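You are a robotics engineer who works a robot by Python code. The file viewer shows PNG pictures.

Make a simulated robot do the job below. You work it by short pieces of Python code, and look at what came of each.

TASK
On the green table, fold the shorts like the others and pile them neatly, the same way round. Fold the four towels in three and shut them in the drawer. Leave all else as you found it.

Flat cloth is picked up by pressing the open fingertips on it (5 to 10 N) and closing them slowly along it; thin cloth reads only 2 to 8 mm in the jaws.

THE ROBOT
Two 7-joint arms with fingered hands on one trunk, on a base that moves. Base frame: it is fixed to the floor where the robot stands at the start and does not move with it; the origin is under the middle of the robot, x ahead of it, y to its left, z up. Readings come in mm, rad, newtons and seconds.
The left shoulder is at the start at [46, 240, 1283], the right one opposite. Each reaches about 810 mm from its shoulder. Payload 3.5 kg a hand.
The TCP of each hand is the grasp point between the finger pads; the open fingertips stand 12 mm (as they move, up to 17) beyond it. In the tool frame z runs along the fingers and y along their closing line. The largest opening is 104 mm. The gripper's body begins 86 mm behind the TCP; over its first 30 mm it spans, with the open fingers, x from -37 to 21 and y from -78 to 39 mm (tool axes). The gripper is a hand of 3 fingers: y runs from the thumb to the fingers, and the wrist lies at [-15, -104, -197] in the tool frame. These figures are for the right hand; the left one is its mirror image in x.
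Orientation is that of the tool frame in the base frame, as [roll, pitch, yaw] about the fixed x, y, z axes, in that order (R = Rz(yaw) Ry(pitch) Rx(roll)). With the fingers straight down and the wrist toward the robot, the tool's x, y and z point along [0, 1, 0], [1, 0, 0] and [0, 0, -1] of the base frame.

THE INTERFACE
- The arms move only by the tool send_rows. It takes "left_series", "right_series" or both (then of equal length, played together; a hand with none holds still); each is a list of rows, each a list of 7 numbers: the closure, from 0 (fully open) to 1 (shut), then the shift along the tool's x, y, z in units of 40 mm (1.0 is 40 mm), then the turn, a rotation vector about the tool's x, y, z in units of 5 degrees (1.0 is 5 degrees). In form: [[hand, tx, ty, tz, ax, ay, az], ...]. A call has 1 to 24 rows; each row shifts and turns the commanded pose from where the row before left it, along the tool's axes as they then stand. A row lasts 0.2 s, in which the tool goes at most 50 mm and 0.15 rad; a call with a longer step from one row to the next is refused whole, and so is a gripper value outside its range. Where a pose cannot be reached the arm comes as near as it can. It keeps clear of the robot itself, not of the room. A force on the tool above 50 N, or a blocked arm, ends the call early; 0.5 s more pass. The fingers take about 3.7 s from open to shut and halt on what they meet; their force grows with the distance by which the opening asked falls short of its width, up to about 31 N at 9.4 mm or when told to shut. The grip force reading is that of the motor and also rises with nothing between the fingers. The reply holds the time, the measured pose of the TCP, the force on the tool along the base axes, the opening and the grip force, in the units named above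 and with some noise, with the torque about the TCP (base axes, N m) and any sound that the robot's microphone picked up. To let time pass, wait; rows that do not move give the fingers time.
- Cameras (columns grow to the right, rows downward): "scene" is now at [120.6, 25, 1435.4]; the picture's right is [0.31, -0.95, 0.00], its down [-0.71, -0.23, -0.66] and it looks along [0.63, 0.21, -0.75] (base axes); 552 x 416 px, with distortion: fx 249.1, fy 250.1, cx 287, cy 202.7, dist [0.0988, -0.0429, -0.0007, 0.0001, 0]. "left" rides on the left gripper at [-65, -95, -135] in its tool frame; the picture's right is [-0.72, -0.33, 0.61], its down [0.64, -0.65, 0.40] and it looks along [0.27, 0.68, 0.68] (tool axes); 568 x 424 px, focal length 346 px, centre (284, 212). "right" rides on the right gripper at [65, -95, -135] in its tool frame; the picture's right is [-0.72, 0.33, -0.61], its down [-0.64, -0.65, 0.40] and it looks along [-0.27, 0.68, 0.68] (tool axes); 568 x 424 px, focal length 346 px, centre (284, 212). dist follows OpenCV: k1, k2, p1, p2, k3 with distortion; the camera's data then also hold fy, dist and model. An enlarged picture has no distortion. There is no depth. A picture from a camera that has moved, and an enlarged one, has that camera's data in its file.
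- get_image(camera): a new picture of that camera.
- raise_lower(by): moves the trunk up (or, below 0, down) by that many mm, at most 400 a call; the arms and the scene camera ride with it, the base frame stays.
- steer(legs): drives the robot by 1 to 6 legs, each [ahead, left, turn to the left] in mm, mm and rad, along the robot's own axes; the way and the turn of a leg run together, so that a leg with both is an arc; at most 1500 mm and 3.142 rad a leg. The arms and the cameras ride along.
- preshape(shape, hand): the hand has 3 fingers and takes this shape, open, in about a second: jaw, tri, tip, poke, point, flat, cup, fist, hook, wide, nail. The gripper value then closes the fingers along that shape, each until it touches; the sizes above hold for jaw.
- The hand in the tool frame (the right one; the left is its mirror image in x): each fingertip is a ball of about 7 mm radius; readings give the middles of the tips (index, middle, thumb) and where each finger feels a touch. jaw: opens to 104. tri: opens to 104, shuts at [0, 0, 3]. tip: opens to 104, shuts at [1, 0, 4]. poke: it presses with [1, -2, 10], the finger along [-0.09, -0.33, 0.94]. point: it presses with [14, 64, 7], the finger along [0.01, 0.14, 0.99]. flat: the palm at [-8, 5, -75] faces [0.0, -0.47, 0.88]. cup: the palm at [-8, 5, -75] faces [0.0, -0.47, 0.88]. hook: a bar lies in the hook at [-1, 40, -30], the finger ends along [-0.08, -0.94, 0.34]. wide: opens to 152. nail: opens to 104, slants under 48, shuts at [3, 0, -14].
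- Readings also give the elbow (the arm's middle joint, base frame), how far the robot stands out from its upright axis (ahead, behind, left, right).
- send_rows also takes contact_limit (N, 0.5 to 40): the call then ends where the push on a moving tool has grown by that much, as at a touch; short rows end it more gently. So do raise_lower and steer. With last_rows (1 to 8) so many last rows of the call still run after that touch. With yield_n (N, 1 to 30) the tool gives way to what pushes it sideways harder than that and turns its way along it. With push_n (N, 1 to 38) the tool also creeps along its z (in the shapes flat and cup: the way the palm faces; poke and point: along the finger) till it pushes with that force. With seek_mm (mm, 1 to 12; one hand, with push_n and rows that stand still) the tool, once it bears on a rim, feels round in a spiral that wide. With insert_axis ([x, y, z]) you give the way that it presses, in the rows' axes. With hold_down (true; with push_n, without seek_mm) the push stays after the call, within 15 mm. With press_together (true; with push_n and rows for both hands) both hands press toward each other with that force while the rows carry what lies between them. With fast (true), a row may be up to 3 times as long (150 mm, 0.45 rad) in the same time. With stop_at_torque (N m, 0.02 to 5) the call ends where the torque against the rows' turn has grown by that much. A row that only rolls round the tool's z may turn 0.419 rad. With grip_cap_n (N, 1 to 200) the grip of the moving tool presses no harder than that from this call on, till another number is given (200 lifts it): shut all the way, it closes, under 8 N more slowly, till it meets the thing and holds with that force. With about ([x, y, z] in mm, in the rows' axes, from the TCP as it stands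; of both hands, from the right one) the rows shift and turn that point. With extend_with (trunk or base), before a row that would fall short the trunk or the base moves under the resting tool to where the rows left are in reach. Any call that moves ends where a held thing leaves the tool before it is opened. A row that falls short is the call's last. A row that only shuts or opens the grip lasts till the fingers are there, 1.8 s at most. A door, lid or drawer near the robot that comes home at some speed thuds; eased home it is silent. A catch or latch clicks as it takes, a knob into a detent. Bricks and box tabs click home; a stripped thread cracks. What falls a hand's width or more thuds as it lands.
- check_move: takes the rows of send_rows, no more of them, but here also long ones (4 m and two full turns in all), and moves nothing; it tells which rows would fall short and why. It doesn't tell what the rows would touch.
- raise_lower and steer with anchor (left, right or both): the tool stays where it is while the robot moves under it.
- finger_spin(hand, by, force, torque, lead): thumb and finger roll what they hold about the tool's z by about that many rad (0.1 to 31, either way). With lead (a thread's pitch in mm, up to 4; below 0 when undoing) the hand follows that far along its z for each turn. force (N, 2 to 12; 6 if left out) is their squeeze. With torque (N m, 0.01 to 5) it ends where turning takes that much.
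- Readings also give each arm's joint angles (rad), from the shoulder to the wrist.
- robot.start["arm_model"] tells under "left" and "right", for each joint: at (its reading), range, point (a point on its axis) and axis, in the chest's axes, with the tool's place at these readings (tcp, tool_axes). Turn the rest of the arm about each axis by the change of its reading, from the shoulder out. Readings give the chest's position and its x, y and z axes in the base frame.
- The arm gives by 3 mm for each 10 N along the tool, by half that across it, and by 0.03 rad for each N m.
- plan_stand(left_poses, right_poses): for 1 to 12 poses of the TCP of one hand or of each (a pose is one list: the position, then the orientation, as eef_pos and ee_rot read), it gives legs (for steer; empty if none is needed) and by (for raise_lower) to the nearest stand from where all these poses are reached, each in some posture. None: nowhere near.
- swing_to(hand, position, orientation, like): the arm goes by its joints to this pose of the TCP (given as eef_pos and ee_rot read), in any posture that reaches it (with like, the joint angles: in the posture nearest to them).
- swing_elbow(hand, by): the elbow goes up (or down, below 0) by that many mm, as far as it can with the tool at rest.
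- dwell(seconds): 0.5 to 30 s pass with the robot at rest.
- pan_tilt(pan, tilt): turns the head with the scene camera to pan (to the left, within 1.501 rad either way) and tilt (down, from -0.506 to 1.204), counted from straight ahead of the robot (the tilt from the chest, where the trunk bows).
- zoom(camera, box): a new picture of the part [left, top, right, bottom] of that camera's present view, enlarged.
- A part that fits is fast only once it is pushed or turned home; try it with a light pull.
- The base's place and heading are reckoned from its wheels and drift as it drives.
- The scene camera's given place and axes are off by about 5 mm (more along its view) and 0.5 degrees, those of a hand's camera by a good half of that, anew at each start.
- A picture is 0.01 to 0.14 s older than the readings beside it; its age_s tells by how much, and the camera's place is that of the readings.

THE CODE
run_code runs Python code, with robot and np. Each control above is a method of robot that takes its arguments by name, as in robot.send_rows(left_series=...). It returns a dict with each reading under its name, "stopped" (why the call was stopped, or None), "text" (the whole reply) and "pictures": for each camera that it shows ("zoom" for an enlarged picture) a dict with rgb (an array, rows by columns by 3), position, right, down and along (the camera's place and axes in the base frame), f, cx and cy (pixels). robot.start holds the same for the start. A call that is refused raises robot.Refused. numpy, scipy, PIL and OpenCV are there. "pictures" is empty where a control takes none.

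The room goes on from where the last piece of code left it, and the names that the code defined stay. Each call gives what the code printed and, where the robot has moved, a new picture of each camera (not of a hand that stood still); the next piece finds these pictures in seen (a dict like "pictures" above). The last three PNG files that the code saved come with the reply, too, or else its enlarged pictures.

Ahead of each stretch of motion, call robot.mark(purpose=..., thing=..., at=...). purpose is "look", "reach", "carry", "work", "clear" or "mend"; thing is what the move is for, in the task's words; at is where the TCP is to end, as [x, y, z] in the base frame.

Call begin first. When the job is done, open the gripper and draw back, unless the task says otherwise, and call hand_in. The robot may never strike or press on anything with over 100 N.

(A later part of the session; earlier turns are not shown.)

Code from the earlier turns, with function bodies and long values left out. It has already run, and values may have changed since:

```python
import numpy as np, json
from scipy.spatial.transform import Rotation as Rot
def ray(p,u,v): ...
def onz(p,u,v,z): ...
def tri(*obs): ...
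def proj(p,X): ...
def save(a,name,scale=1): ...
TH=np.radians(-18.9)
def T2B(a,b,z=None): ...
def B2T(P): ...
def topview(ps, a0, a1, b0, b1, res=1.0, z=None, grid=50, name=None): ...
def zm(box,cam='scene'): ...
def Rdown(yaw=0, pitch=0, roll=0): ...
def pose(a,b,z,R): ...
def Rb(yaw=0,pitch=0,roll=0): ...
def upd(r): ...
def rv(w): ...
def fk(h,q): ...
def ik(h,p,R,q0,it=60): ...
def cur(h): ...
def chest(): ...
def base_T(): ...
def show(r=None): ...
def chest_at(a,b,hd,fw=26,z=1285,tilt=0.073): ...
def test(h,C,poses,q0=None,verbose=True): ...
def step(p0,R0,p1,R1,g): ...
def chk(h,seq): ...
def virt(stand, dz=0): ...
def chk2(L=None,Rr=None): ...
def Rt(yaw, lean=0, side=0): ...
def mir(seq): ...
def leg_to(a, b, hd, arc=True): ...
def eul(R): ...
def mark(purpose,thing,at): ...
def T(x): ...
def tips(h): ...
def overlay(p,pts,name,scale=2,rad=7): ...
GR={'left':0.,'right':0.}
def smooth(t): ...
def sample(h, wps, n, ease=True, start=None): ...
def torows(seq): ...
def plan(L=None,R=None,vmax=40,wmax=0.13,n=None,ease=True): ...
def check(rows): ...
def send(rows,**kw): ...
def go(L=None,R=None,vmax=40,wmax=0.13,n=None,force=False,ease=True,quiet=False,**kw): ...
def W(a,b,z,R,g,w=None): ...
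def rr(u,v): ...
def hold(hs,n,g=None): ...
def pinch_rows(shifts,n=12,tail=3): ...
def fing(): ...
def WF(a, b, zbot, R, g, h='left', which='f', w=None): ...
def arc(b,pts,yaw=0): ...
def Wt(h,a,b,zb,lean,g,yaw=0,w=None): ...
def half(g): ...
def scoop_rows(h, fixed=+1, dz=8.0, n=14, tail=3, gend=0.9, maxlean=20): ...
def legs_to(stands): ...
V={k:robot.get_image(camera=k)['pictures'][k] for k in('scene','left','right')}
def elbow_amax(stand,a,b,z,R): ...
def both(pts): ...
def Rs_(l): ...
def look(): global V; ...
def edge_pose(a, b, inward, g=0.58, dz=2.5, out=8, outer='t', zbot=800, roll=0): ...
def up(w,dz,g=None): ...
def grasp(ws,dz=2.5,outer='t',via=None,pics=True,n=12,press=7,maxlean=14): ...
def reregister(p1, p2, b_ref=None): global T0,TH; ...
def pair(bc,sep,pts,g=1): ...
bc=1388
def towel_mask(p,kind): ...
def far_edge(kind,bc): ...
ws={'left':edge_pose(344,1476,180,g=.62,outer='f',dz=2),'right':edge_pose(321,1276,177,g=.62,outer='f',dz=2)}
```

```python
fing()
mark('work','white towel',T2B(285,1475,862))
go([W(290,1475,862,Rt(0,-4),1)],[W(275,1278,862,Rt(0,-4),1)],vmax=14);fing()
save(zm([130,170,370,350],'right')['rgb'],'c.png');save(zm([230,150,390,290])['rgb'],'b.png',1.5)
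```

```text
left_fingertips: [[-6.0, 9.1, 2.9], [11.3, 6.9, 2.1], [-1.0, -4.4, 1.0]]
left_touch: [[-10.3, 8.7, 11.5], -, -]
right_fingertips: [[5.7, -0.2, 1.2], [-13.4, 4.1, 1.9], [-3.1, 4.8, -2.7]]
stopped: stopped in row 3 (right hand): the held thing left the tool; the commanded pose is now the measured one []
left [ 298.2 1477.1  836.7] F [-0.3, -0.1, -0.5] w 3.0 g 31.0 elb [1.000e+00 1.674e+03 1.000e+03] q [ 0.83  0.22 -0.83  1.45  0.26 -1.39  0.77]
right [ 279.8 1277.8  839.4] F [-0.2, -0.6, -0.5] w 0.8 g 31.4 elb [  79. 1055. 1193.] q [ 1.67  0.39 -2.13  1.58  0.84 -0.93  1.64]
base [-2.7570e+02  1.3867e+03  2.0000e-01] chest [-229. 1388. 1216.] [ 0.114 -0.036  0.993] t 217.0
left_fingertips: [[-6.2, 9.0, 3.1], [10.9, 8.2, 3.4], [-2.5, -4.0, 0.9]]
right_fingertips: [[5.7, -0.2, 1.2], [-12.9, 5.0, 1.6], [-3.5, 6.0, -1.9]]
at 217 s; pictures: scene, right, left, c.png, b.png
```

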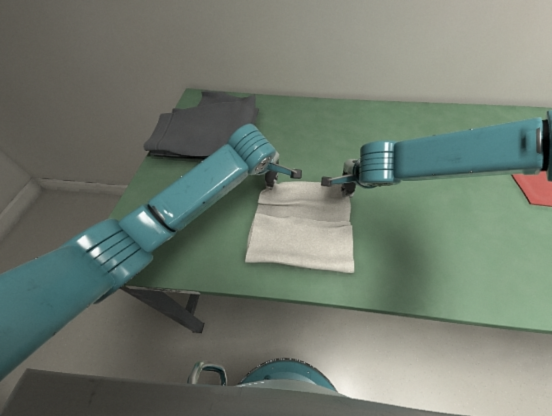

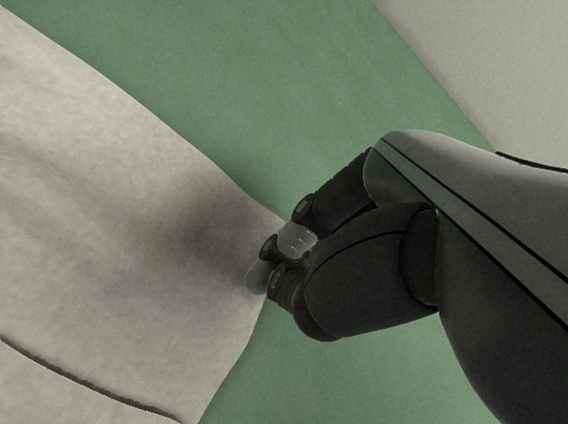

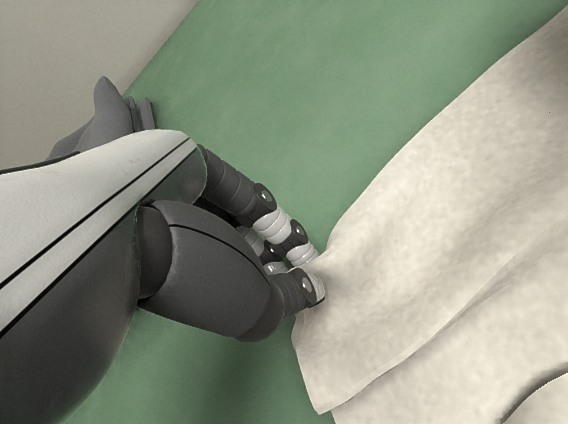

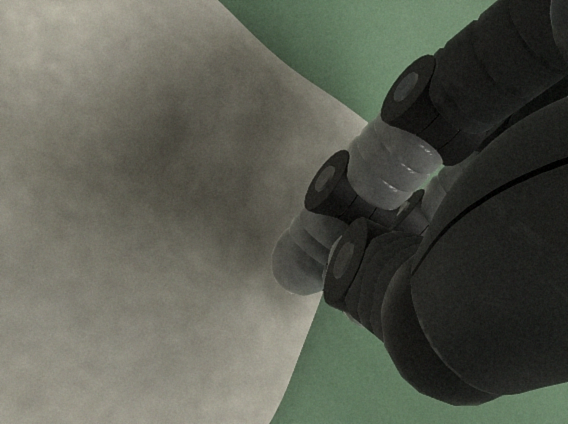

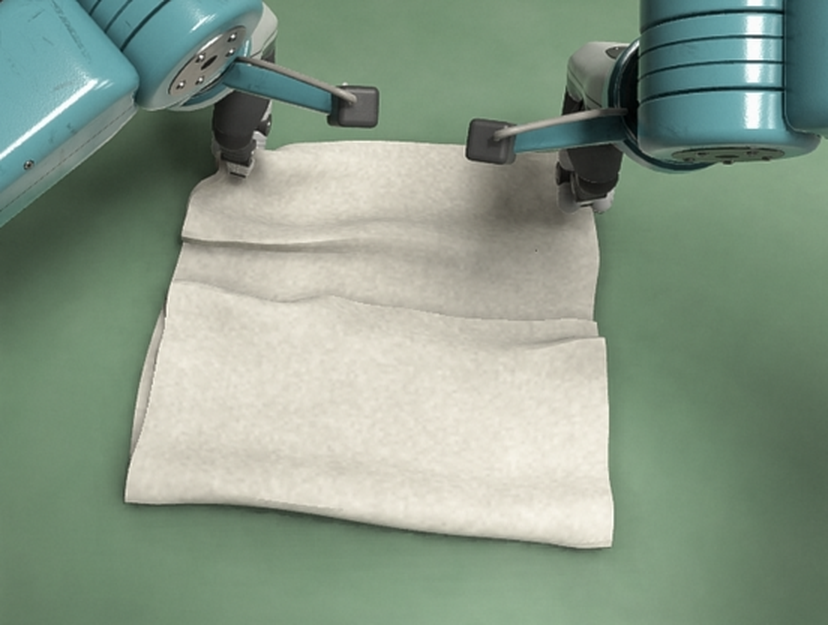

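```python
mark('mend','white towel',T2B(310,1278,850))
go(None,[W(300,1276,858,Rt(0,0),.58)],n=7,ease=False)
look();topview([V['right']],230,400,1200,1400,res=.4,grid=25,z=804,name='a.png');fing()
```

```text
stopped: None []
left [ 298.3 1477.   836.7] F [0.1, -0.3, -0.7] w 2.7 g 31.0 elb [1.000e+00 1.674e+03 1.000e+03] q [ 0.83  0.22 -0.83  1.45  0.26 -1.39  0.77]
right [ 300.  1276.2  857.7] F [-0.1, 0.1, -0.1] w 43.3 g 0.1 elb [  78. 1052. 1199.] q [ 1.69  0.4  -2.11  1.58  0.79 -0.92  1.63]
base [-2.7570e+02  1.3867e+03  2.0000e-01] chest [-229. 1387. 1216.] [ 0.114 -0.036  0.993] t 219.0
left_fingertips: [[-7.9, 9.1, 3.4], [10.9, 8.2, 3.4], [-2.5, -4.0, 0.9]]
right_fingertips: [[6.2, 27.1, 4.1], [-11.4, 28.7, 4.6], [0.1, -28.8, 3.3]]
at 219 s; pictures: scene, right, a.png
```

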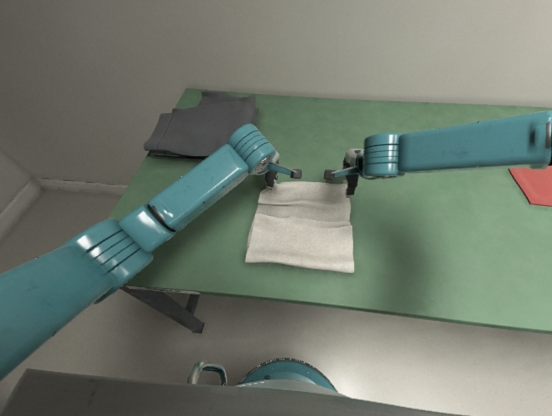

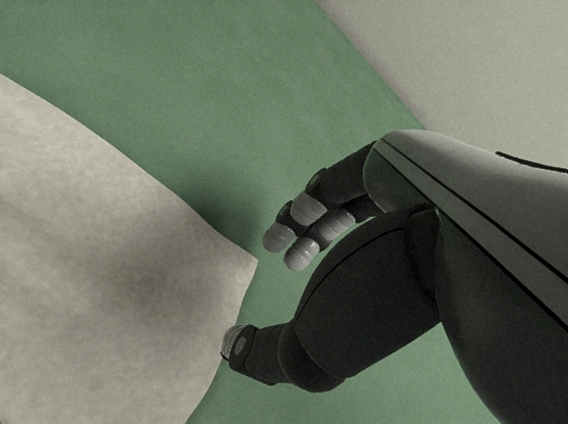

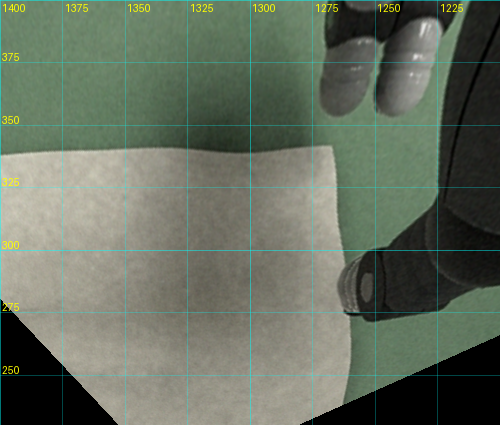

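```python
def scoop_rows(h,fixed=+1,dz=0.,n=8,tail=4,gend=0.92,maxlean=14,comp=1.0):
    g0=GR[h];l0=np.arcsin(dz/(2*half(g0)));seq=[(np.zeros(3),np.eye(3),g0)];F=np.array([0,fixed*half(g0),4.])
    gs=list(np.linspace(g0,.855,n+1)[1:])+[1.]
    for g in gs:
        hh=half(min(g,gend));l=min(np.arcsin(min(dz/(2*hh),1)),np.radians(maxlean))
        R=rv(np.array([-fixed*(l-l0),0,0]));seq.append(((F-R@np.array([0,fixed*hh,4.]))*[1,comp,1],R,g))
    return torows(seq)+[[1,0,0,0,0,0,0]]*tail
ws={'right':edge_pose(340,1291,180,g=.58,outer='f',dz=0,out=2)}
mark('mend','white towel',ws['right'][0])
grasp(ws,dz=0,outer='f',n=8,press=6);fing()
```

```text
left_fingertips: [[-7.9, 9.1, 3.4], [10.9, 8.2, 3.4], [-2.5, -4.0, 0.9]]
right_fingertips: [[6.1, 28.5, 4.1], [-11.4, 28.7, 4.6], [0.4, -30.0, 2.9]]
stopped: None []
left [ 297.9 1477.   836.9] F [-0.5, -0.3, -0.6] w 2.7 g 31.3 elb [1.000e+00 1.674e+03 1.000e+03] q [ 0.83  0.22 -0.83  1.45  0.26 -1.39  0.77]
right [ 294.9 1291.9  815. ] F [1.5, 0.3, 6.6] w 4.6 g 30.6 elb [  81. 1071. 1167.] q [ 1.59  0.34 -2.12  1.49  0.7  -0.9   1.7 ]
base [-2.7570e+02  1.3867e+03  2.0000e-01] chest [-229. 1387. 1215.] [ 0.114 -0.036  0.993] t 224.7
left_fingertips: [[-7.9, 9.1, 3.4], [10.9, 8.2, 3.4], [-2.5, -4.0, 0.9]]
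right_fingertips: [[5.9, 8.9, 3.6], [-11.5, 7.3, 2.5], [1.3, -6.9, 0.6]]
at 225 s; pictures: scene, right, c.png
```

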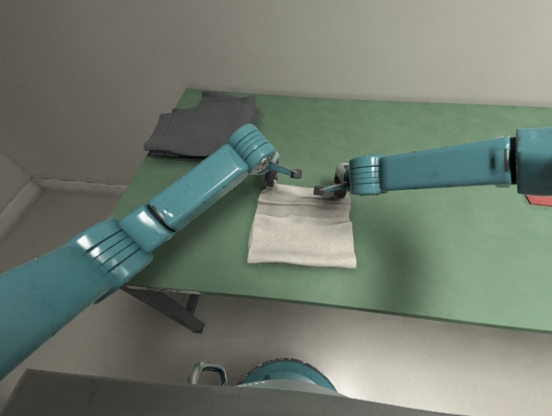

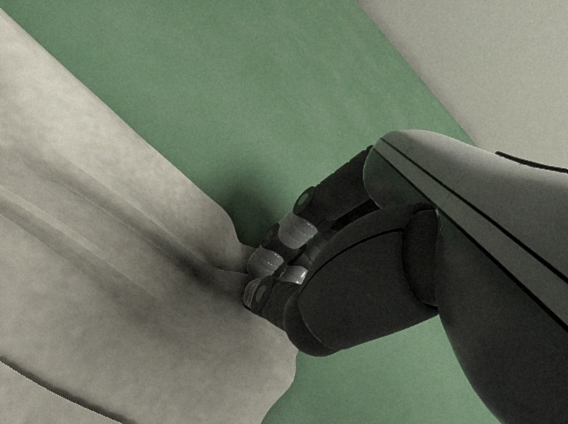

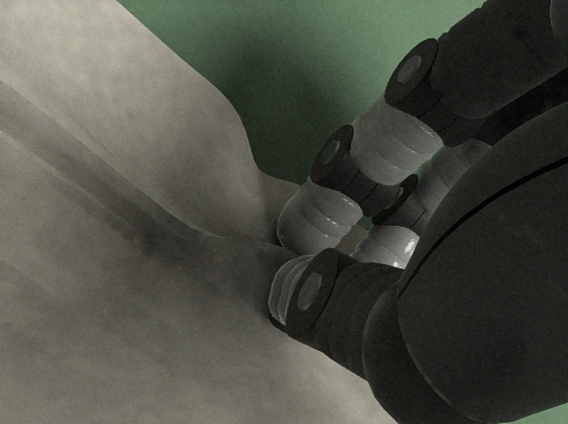

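```python
mark('work','white towel',T2B(215,1480,905))
go([W(280,1478,865,Rt(0,-4),1),W(220,1482,905,Rt(0,-4),1)],[W(278,1289,862,Rt(0,-2),1),W(220,1289,900,Rt(0,-4),1)],vmax=14);fing()
look();topview([V['scene']],0,400,1200,1600,res=.5,grid=50,z=808,name='a.png')
```

```text
stopped: None []
left [ 220.  1482.   904.5] F [-1.1, -1.7, -0.4] w 2.7 g 31.2 elb [ -18. 1703.  990.] q [ 0.76  0.32 -0.8   1.93  0.27 -1.74  0.86]
right [ 219.4 1287.9  896.2] F [1.0, 1.1, 0.3] w 0.8 g 31.1 elb [  70. 1031. 1229.] q [ 1.8   0.48 -2.09  1.94  0.84 -1.11  1.74]
base [-2.7570e+02  1.3867e+03  2.0000e-01] chest [-229. 1387. 1215.] [ 0.114 -0.037  0.993] t 227.4
left_fingertips: [[-7.9, 9.1, 3.4], [10.9, 8.2, 3.4], [-2.5, -4.0, 0.9]]
right_fingertips: [[6.1, 4.0, 2.8], [-10.4, 6.3, 2.8], [0.3, -0.6, 0.0]]
at 227 s; pictures: scene, right, left, a.png
```

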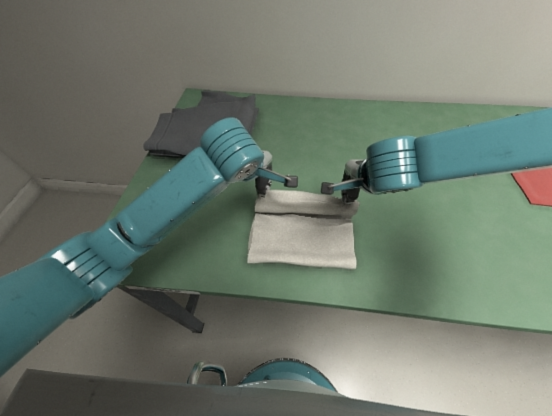

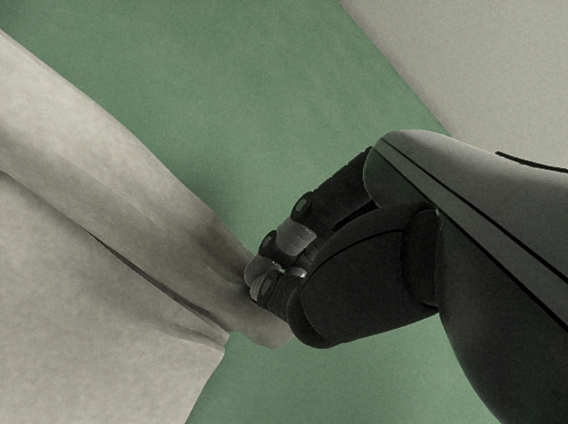

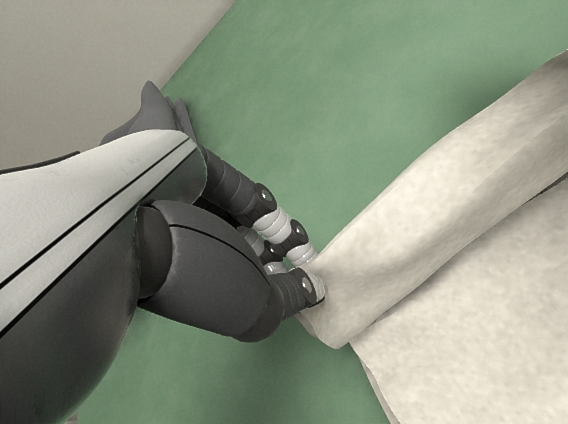

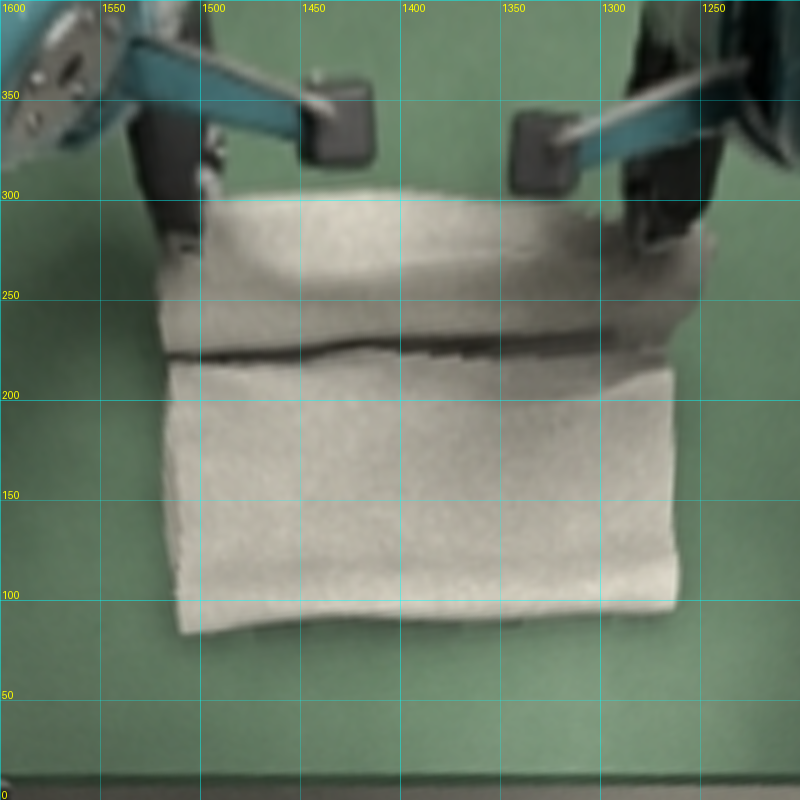

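```python
mark('work','white towel',T2B(112,1486,832))
go([W(160,1484,872,Rt(0,-4),1),W(110,1486,832,Rt(0,-4),1)],[W(170,1287,868,Rt(0,-4),1),W(128,1287,832,Rt(0,-4),1)],vmax=14);fing()
look();topview([V['scene']],0,400,1200,1600,res=.5,grid=50,z=812,name='a.png')
```

```text
stopped: None []
left [ 110.  1484.6  832.7] F [-0.7, -2.7, 0.3] w 2.7 g 30.8 elb [-103. 1739.  953.] q [ 0.45  0.45 -0.94  2.19  0.05 -1.68  1.02]
right [ 128.6 1287.4  833.3] F [1.1, 2.5, 2.4] w 0.8 g 30.9 elb [  69. 1031. 1177.] q [ 1.61  0.47 -2.17  2.14  0.55 -1.29  2.02]
base [-2.7570e+02  1.3867e+03  2.0000e-01] chest [-229. 1387. 1217.] [ 0.113 -0.036  0.993] t 230.3
left_fingertips: [[-7.9, 9.1, 3.4], [10.9, 8.2, 3.4], [-2.5, -4.0, 0.9]]
right_fingertips: [[6.1, 4.0, 2.8], [-10.9, 7.2, 2.5], [0.3, -0.6, 0.0]]
at 230 s; pictures: scene, right, left, a.png
```

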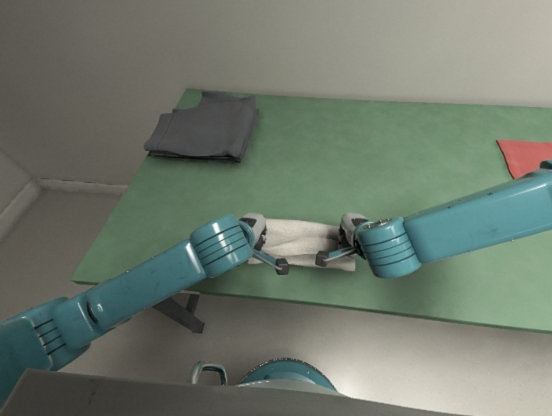

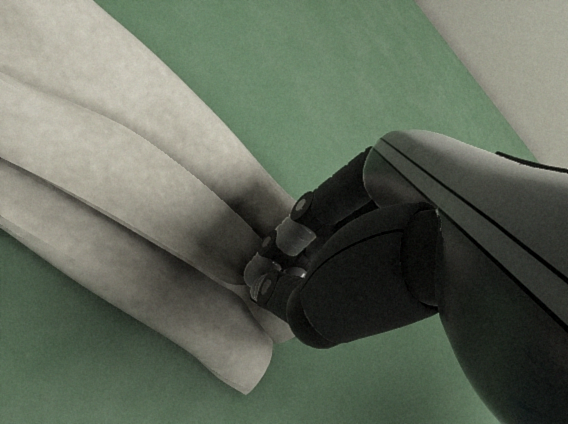

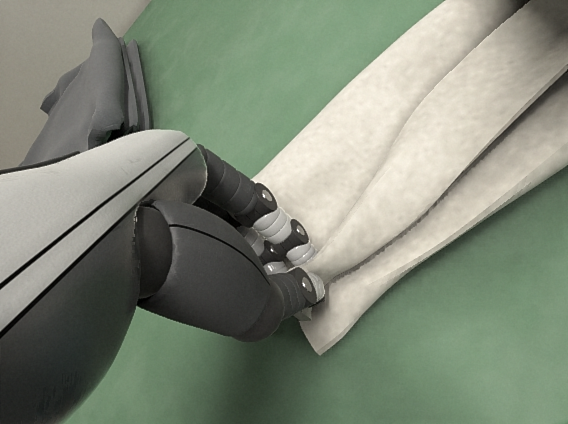

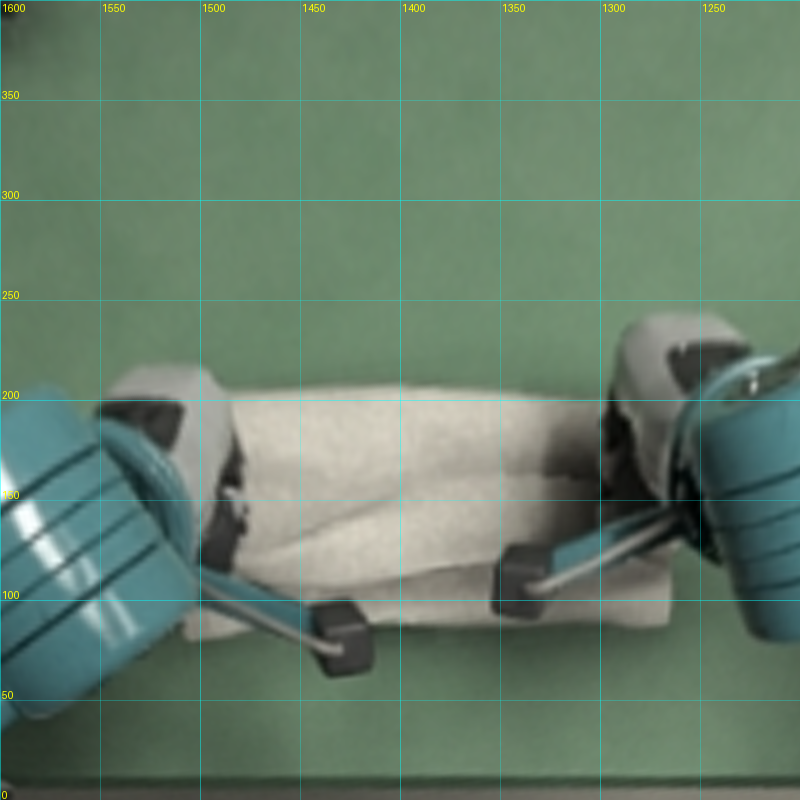

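```python
mark('mend','white towel',T2B(134,1486,836))
go([W(150,1485,862,Rt(0,-4),1),W(205,1484,890,Rt(0,-4),1)],[W(165,1287,860,Rt(0,-4),1),W(212,1287,886,Rt(0,-4),1)],vmax=18,quiet=True)
go([W(170,1485,866,Rt(0,-4),1),W(132,1486,834,Rt(0,-4),1)],[W(180,1287,864,Rt(0,-4),1),W(148,1287,835,Rt(0,-4),1)],vmax=16)
save(zm([220,190,400,300])['rgb'],'b.png',1.5)
mark('clear','white towel',T2B(200,1560,900))
go([W(118,1486,840,Rt(0,-4),.68,3),W(112,1490,862,Rt(0,-2),.68,1),W(170,1540,900,Rt(-10,0),.68,2)],[W(134,1287,841,Rt(0,-4),.68,3),W(120,1287,862,Rt(0,-2),.68,1),W(180,1235,900,Rt(0,0),.68,2)],n=13,ease=False)
look();topview([V['scene']],0,400,1200,1600,res=.5,grid=50,z=812,name='a.png');save(zm([220,190,400,300])['rgb'],'c.png',2)
```

```text
stopped: None []
left [ 132.  1485.2  834.4] F [-1.3, -3.2, 0.1] w 2.7 g 31.0 elb [ -89. 1735.  956.] q [ 0.5   0.44 -0.93  2.13  0.09 -1.66  1.  ]
right [ 148.8 1286.9  835.6] F [1.3, 1.9, 1.3] w 0.4 g 30.9 elb [  70. 1031. 1183.] q [ 1.64  0.47 -2.17  2.09  0.59 -1.23  1.99]
base [-2.7570e+02  1.3867e+03  2.0000e-01] chest [-229. 1387. 1216.] [ 0.114 -0.036  0.993] t 234.5
stopped: None []
left [ 170.1 1540.7  899.5] F [-1.0, -0.1, 0.3] w 33.8 g 0.0 elb [ -76. 1789.  994.] q [ 0.58  0.62 -0.74  2.23  0.38 -1.57  0.78]
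right [ 179.6 1234.6  899.8] F [0.6, 0.1, -0.1] w 31.2 g 0.0 elb [  41.  977. 1232.] q [ 1.83  0.68 -2.18  2.2   0.63 -1.18  1.85]
base [-2.7570e+02  1.3867e+03  2.0000e-01] chest [-229. 1387. 1216.] [ 0.114 -0.036  0.993] t 238.3
at 238 s; pictures: scene, right, left, b.png, a.png, c.png
```

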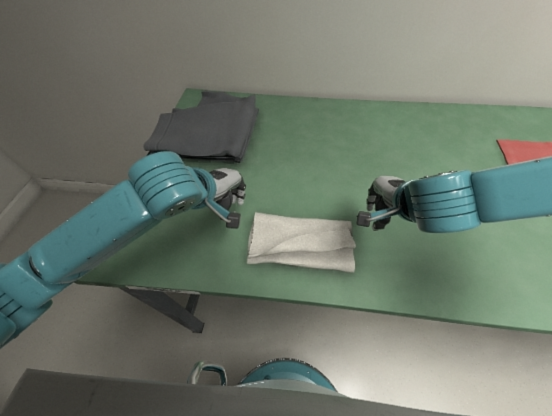

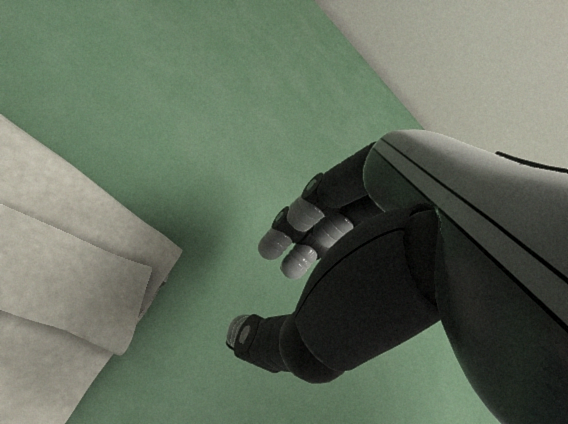

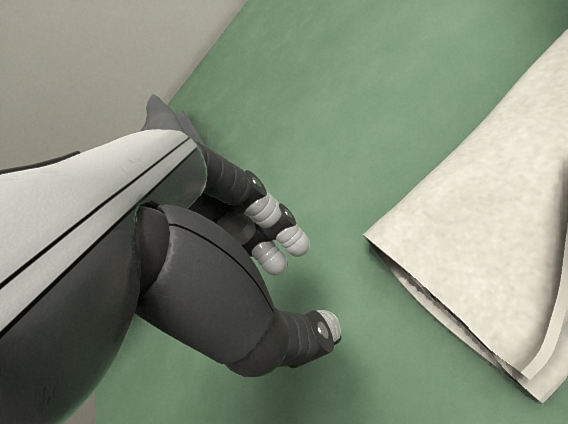

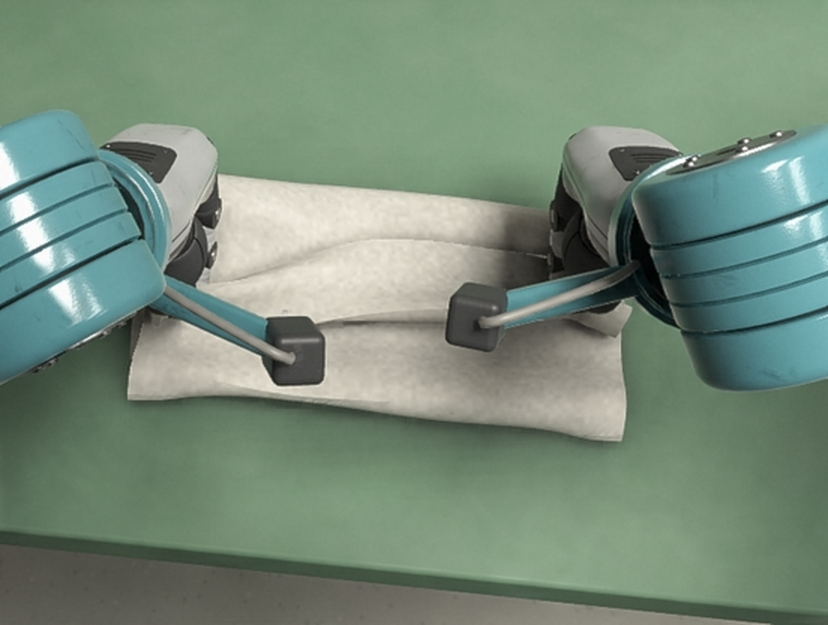

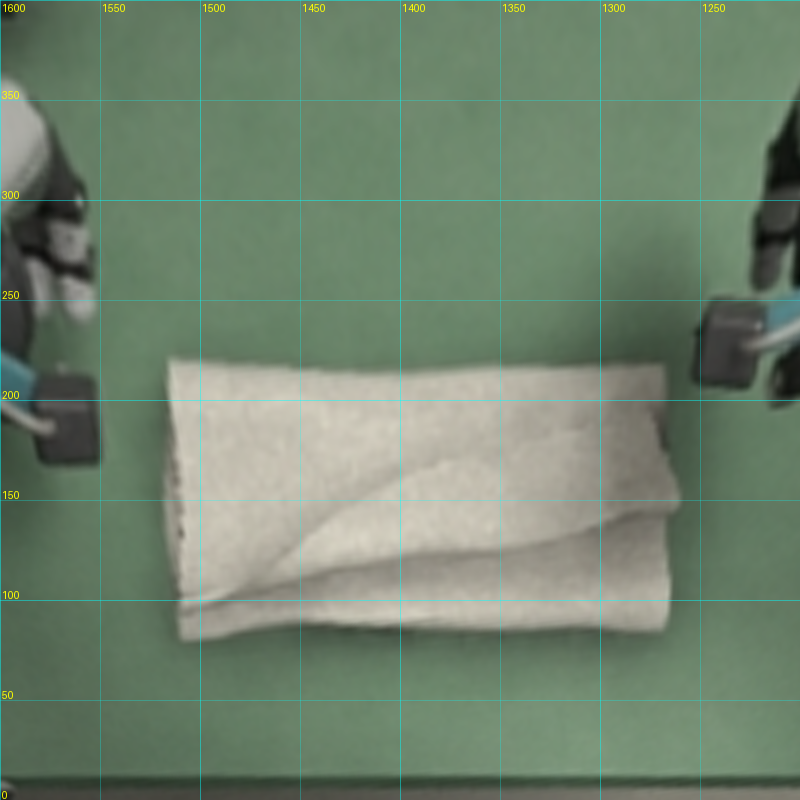

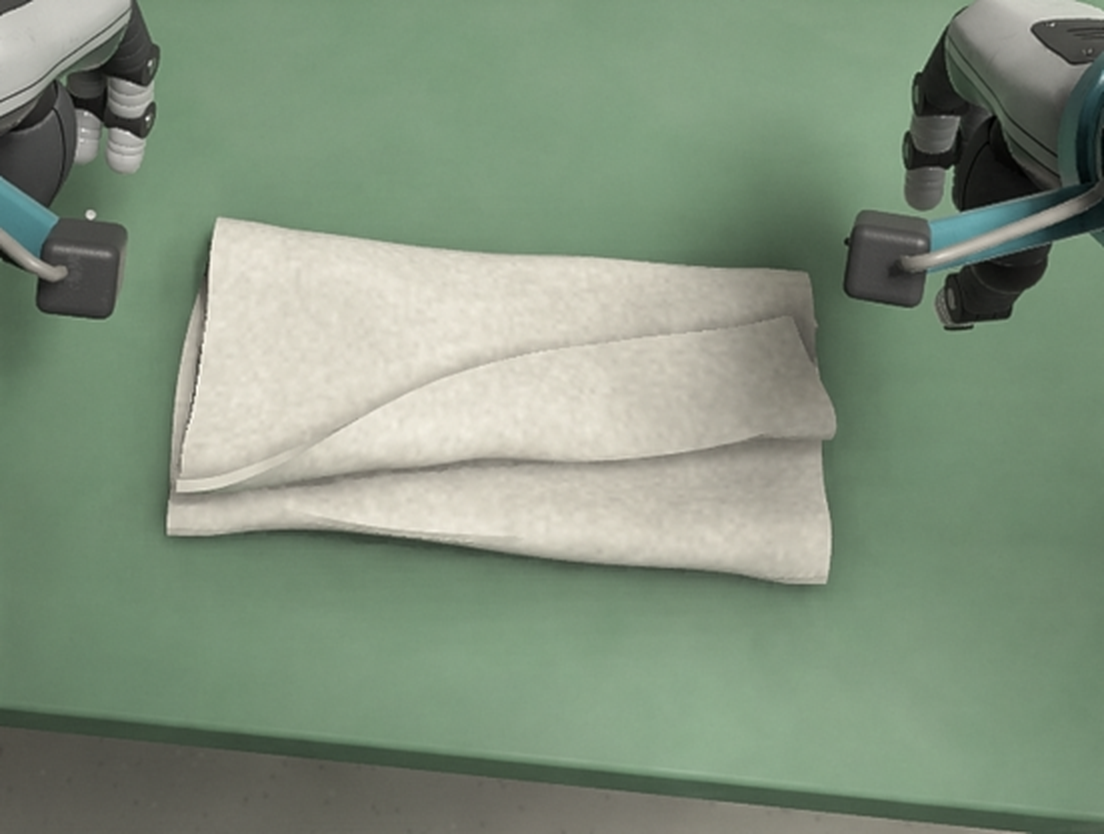

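```python
for px in ((151,267),(182,248),(122,355),(0,203),(0,113),(0,311)): print(B2T(onz(V['right'],*px,815)).round())
def spread_rows(h,g1=0.0,n=12,rise=5.,fixed=+1):
    g0=GR[h];seq=[(np.zeros(3),np.eye(3),g0)];F=np.array([0,fixed*half(g0),4.])
    for i,g in enumerate(np.linspace(g0,g1,n+1)[1:]):
        hh=half(g);dz=rise*min(1,(i+1)/(0.6*n));R=rv(np.array([fixed*np.arcsin(dz/(2*hh)),0,0]))
        seq.append((F-R@np.array([0,fixed*hh,4.]),R,g))
    return torows(seq)
w=WF(203,1345,812,Rt(0,0),.94,'right','f')
mark('mend','white towel',w[0])
go(None,[up(w,50),up(w,9)],vmax=25,quiet=True)
show(send(hold(['right'],5),push_n=4));fing();print([B2T(t).round(1) for t in tips('right')])
save(zm([130,170,370,350],'right')['rgb'],'c.png')
```

```text
[ 186. 1277.  815.]
[ 210. 1268.  815.]
[ 135. 1260.  815.]
[ 164. 1361.  815.]
[ 207. 1402.  815.]
[ 122. 1321.  815.]
stopped: None []
left [ 170.  1540.4  899.6] F [-0.1, -0.2, 0.2] w 33.8 g 0.0 elb [ -76. 1788.  993.] q [ 0.59  0.62 -0.74  2.23  0.38 -1.58  0.78]
right [ 192.7 1348.   828.2] F [0.1, -0.2, 1.2] w 6.5 g 0.0 elb [  87. 1094. 1170.] q [ 1.6   0.26 -2.12  1.84  0.61 -1.23  1.98]
base [-2.7570e+02  1.3867e+03  2.0000e-01] chest [-229. 1387. 1215.] [ 0.115 -0.037  0.993] t 242.2
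left_fingertips: [[-6.2, 24.2, 4.3], [11.6, 24.2, 4.2], [0.0, -24.0, 3.1]]
right_fingertips: [[5.8, 10.7, 3.7], [-11.0, 9.7, 4.4], [0.3, -11.1, 3.0]]
[array([ 203.4, 1353.8,  824.5]), array([ 202.4, 1337. ,  823.8]), array([ 181.6, 1348.4,  825.2])]
at 242 s; pictures: scene, right, c.png
```

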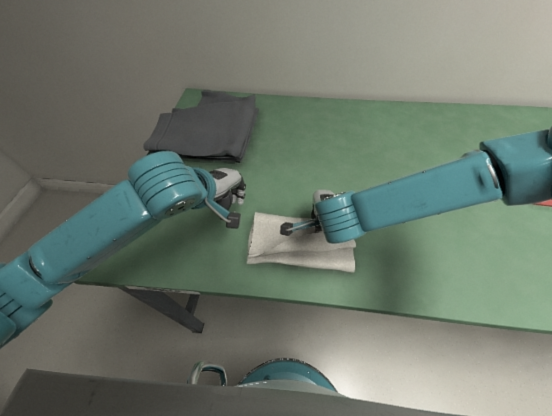

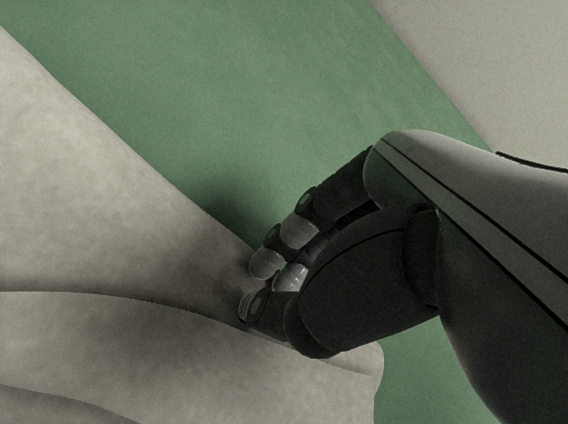

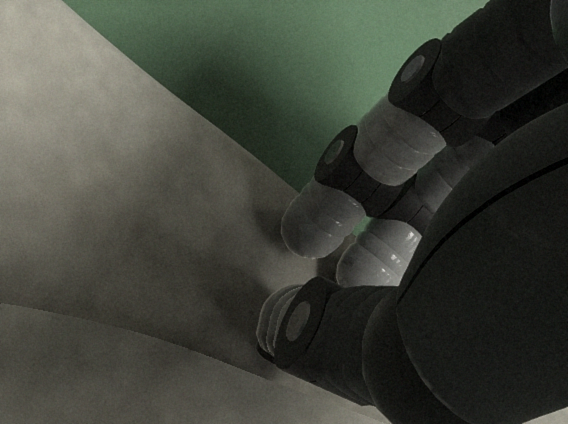

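```python
rows=spread_rows('right',0.0,12,rise=4.)
rows[0][3]+=1.2/40;rows[1][3]+=1.2/40
mark('mend','white towel',T2B(143,1348,830))
show(send({'right':rows+[[0,0,0,0,0,0,0]]*3}));print([B2T(t).round(1) for t in tips('right')])
save(zm([220,190,400,300])['rgb'],'c.png',2)
```

```text
stopped: None []
left [ 170.  1540.5  899.6] F [-0.1, -0.1, 0.4] w 33.8 g 0.1 elb [ -76. 1788.  994.] q [ 0.58  0.62 -0.74  2.23  0.38 -1.57  0.78]
right [ 144.  1347.8  827.7] F [0.8, -0.2, 0.3] w 101.1 g 0.0 elb [  86. 1093. 1166.] q [ 1.58  0.26 -2.13  1.99  0.6  -1.33  2.07]
base [-2.7570e+02  1.3867e+03  2.0000e-01] chest [-229. 1387. 1216.] [ 0.114 -0.036  0.993] t 245.7
[array([ 200.9, 1354.6,  822.7]), array([ 201.9, 1336.5,  821.3]), array([  84.5, 1347.5,  828.6])]
at 246 s; pictures: scene, right, c.png
```

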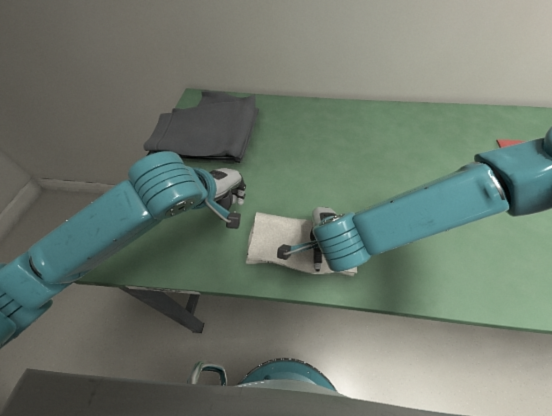

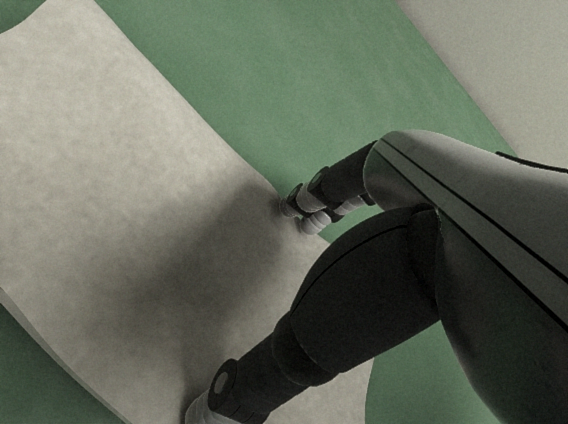

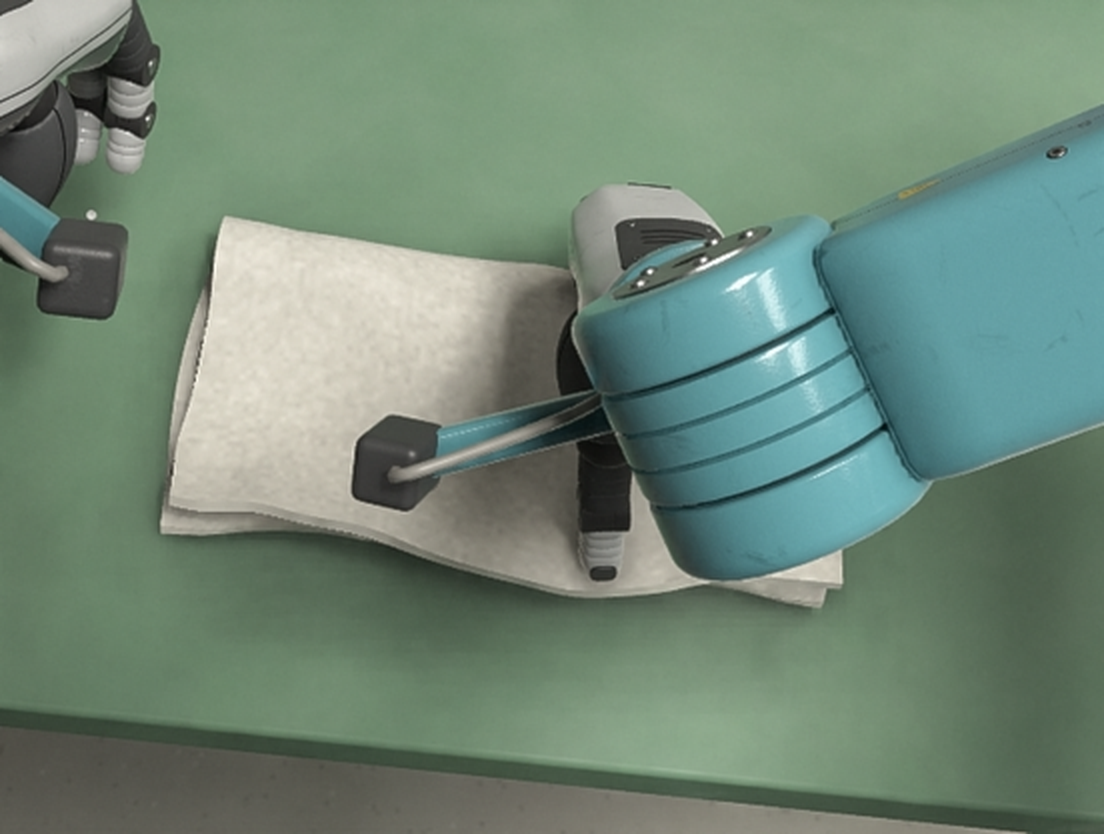

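```python
def leaned(w,lean):
    R=Rot.from_euler('z',TH).as_matrix()@Rot.from_euler('y',-np.radians(lean)).as_matrix()@Rot.from_euler('z',-TH).as_matrix()
    return (w[0],R@w[1],w[2])
for S5 in ((-155,980,-25),(-155,1000,-32),(-155,940,-22),(-155,1020,-38)):
  for ll,lr in ((10,10),(20,20)):
    v=virt(S5);wl=leaned(edge_pose(556,805,-90),ll);wr=leaned(edge_pose(347,805,-90),lr)
    f=lambda w,dz,db=0:v(*(B2T(w[0])+[0,db,dz]),w[1])
    print(S5,ll,lr,chk2([f(wl,80,30),f(wl,0),f(wl,0,-22)],[f(wr,80,30),f(wr,0),f(wr,0,-22)]).replace('with extend_with the robot looks for a place from which the rows are in reach','')[:330])
```

```text
(-155, 980, -25) 10 10 left hand would fall short: row 1, 2, 3 (row 1: the arm is stretched; short by 12.0 mm and 0.035 rad; the last pose is in reach with the trunk moved by -200.0 mm; )
(-155, 980, -25) 20 20 left hand would fall short: row 2, 3 (row 2: the arm is stretched; short by 51.0 mm and 0.0 rad; the last pose is in reach with the trunk moved by -150.0 mm; )
(-155, 1000, -32) 10 10 left hand would fall short: row 2, 3 (row 2: the arm is stretched; short by 69.0 mm and 0.0 rad; the last pose is in reach with the trunk moved by -150.0 mm; ) | right hand would fall short: row 1, 2, 3 (row 1: joint 2 at its end (1 is at the shoulder); short by 12.0 mm and 0.07 rad; the last pose is in reach with the trunk move
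(-155, 1000, -32) 20 20 left hand would fall short: row 2, 3 (row 2: the arm is stretched; short by 9.0 mm and 0.0 rad; the last pose is in reach with the trunk moved by -100.0 mm; )
(-155, 940, -22) 10 10 left hand would fall short: row 1, 2, 3 (row 1: the arm is stretched; short by 10.0 mm and 0.035 rad; the last pose is in reach with the trunk moved by -200.0 mm; )
(-155, 940, -22) 20 20 left hand would fall short: row 2, 3 (row 2: the arm is stretched; short by 40.0 mm and 0.0 rad; the last pose is in reach with the trunk moved by -150.0 mm; )
(-155, 1020, -38) 10 10 left hand would fall short: row 2, 3 (row 2: the arm is stretched; short by 33.0 mm and 0.0 rad; the last pose is in reach with the trunk moved by -150.0 mm; ) | right hand would fall short: row 1, 2, 3 (row 1: joint 2 at its end (1 is at the shoulder); short by 31.0 mm and 0.122 rad; the last pose is in reach with the trunk mov
(-155, 1020, -38) 20 20 left hand would fall short: row 3 (row 3: the arm is stretched; short by 4.0 mm and 0.0 rad; the last pose is in reach with the trunk moved by -100.0 mm; ) | right hand would fall short: row 1, 2, 3 (row 1: joint 2 at its end (1 is at the shoulder); short by 12.0 mm and 0.052 rad; the last pose is in reach with the trunk moved b
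at 246 s; pictures: scene
```

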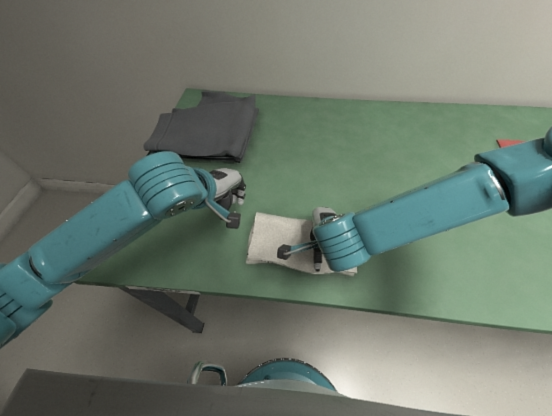

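```python
S5=(-165,985,-27);v=virt(S5)
wr=edge_pose(340,803,-65);f=lambda w,dz,db=0,da=0:v(*(B2T(w[0])+[da,db,dz]),w[1])
wl=edge_pose(420,795,-100)
print(chk2([f(wl,150,60,40),f(wl,150,60,40),f(wl,0)],[f(wr,80,20),f(wr,0),f(wr,10,0,-150)]))
pl,Rl=v(520,930,960,Rt(-80,10));pr,Rr_=f(wr,85,25,-10)
mark('reach','red towel',T2B(340,810,900))
t=B2T(cur('right')[0])
go([(pl,Rl,.58)],[W(t[0],t[1],880,Rt(0,0),.1),(pr,Rr_,.58)])
save(zm([220,190,400,300])['rgb'],'b.png',1.5)
show(robot.steer(legs=[leg_to(*S5)]))
look();topview([V['scene']],-50,800,0,1100,res=1.1,grid=50,name='a.png');topview([V['right']],250,500,650,900,res=.4,grid=25,z=803,name='c.png');
```

```text
every row is in reach
stopped: None []
left [ 359.  1651.5  960. ] F [-0.5, 0.2, -0.4] w 44.1 g 0.0 elb [  14. 1793. 1090.] q [ 1.1   0.64 -0.68  1.27  1.21 -1.22 -0.66]
right [ 252.9 1459.6  898.5] F [0.1, -0.6, -0.1] w 52.4 g 0.0 elb [  65. 1257. 1141.] q [ 1.44 -0.27 -1.68  1.03  0.77 -1.71  2.  ]
base [-2.7570e+02  1.3867e+03  2.0000e-01] chest [-229. 1388. 1215.] [ 0.114 -0.037  0.993] t 248.4
stopped: None []
left [517.9 926.5 959.8] F [-0.2, 0.4, -0.6] w 44.1 g 0.0 elb [ 278. 1212. 1090.] q [ 1.1   0.63 -0.68  1.26  1.21 -1.22 -0.66]
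right [334.3 806.8 898.7] F [0.4, -0.1, 0.2] w 44.1 g 0.1 elb [  73.  714. 1141.] q [ 1.44 -0.28 -1.68  1.03  0.77 -1.71  2.  ]
base [-164.5  988.6  -27.5] chest [-126.  967. 1215.] [ 0.084 -0.085  0.993] t 251.3
at 251 s; pictures: scene, right, left, b.png, a.png, c.png
```

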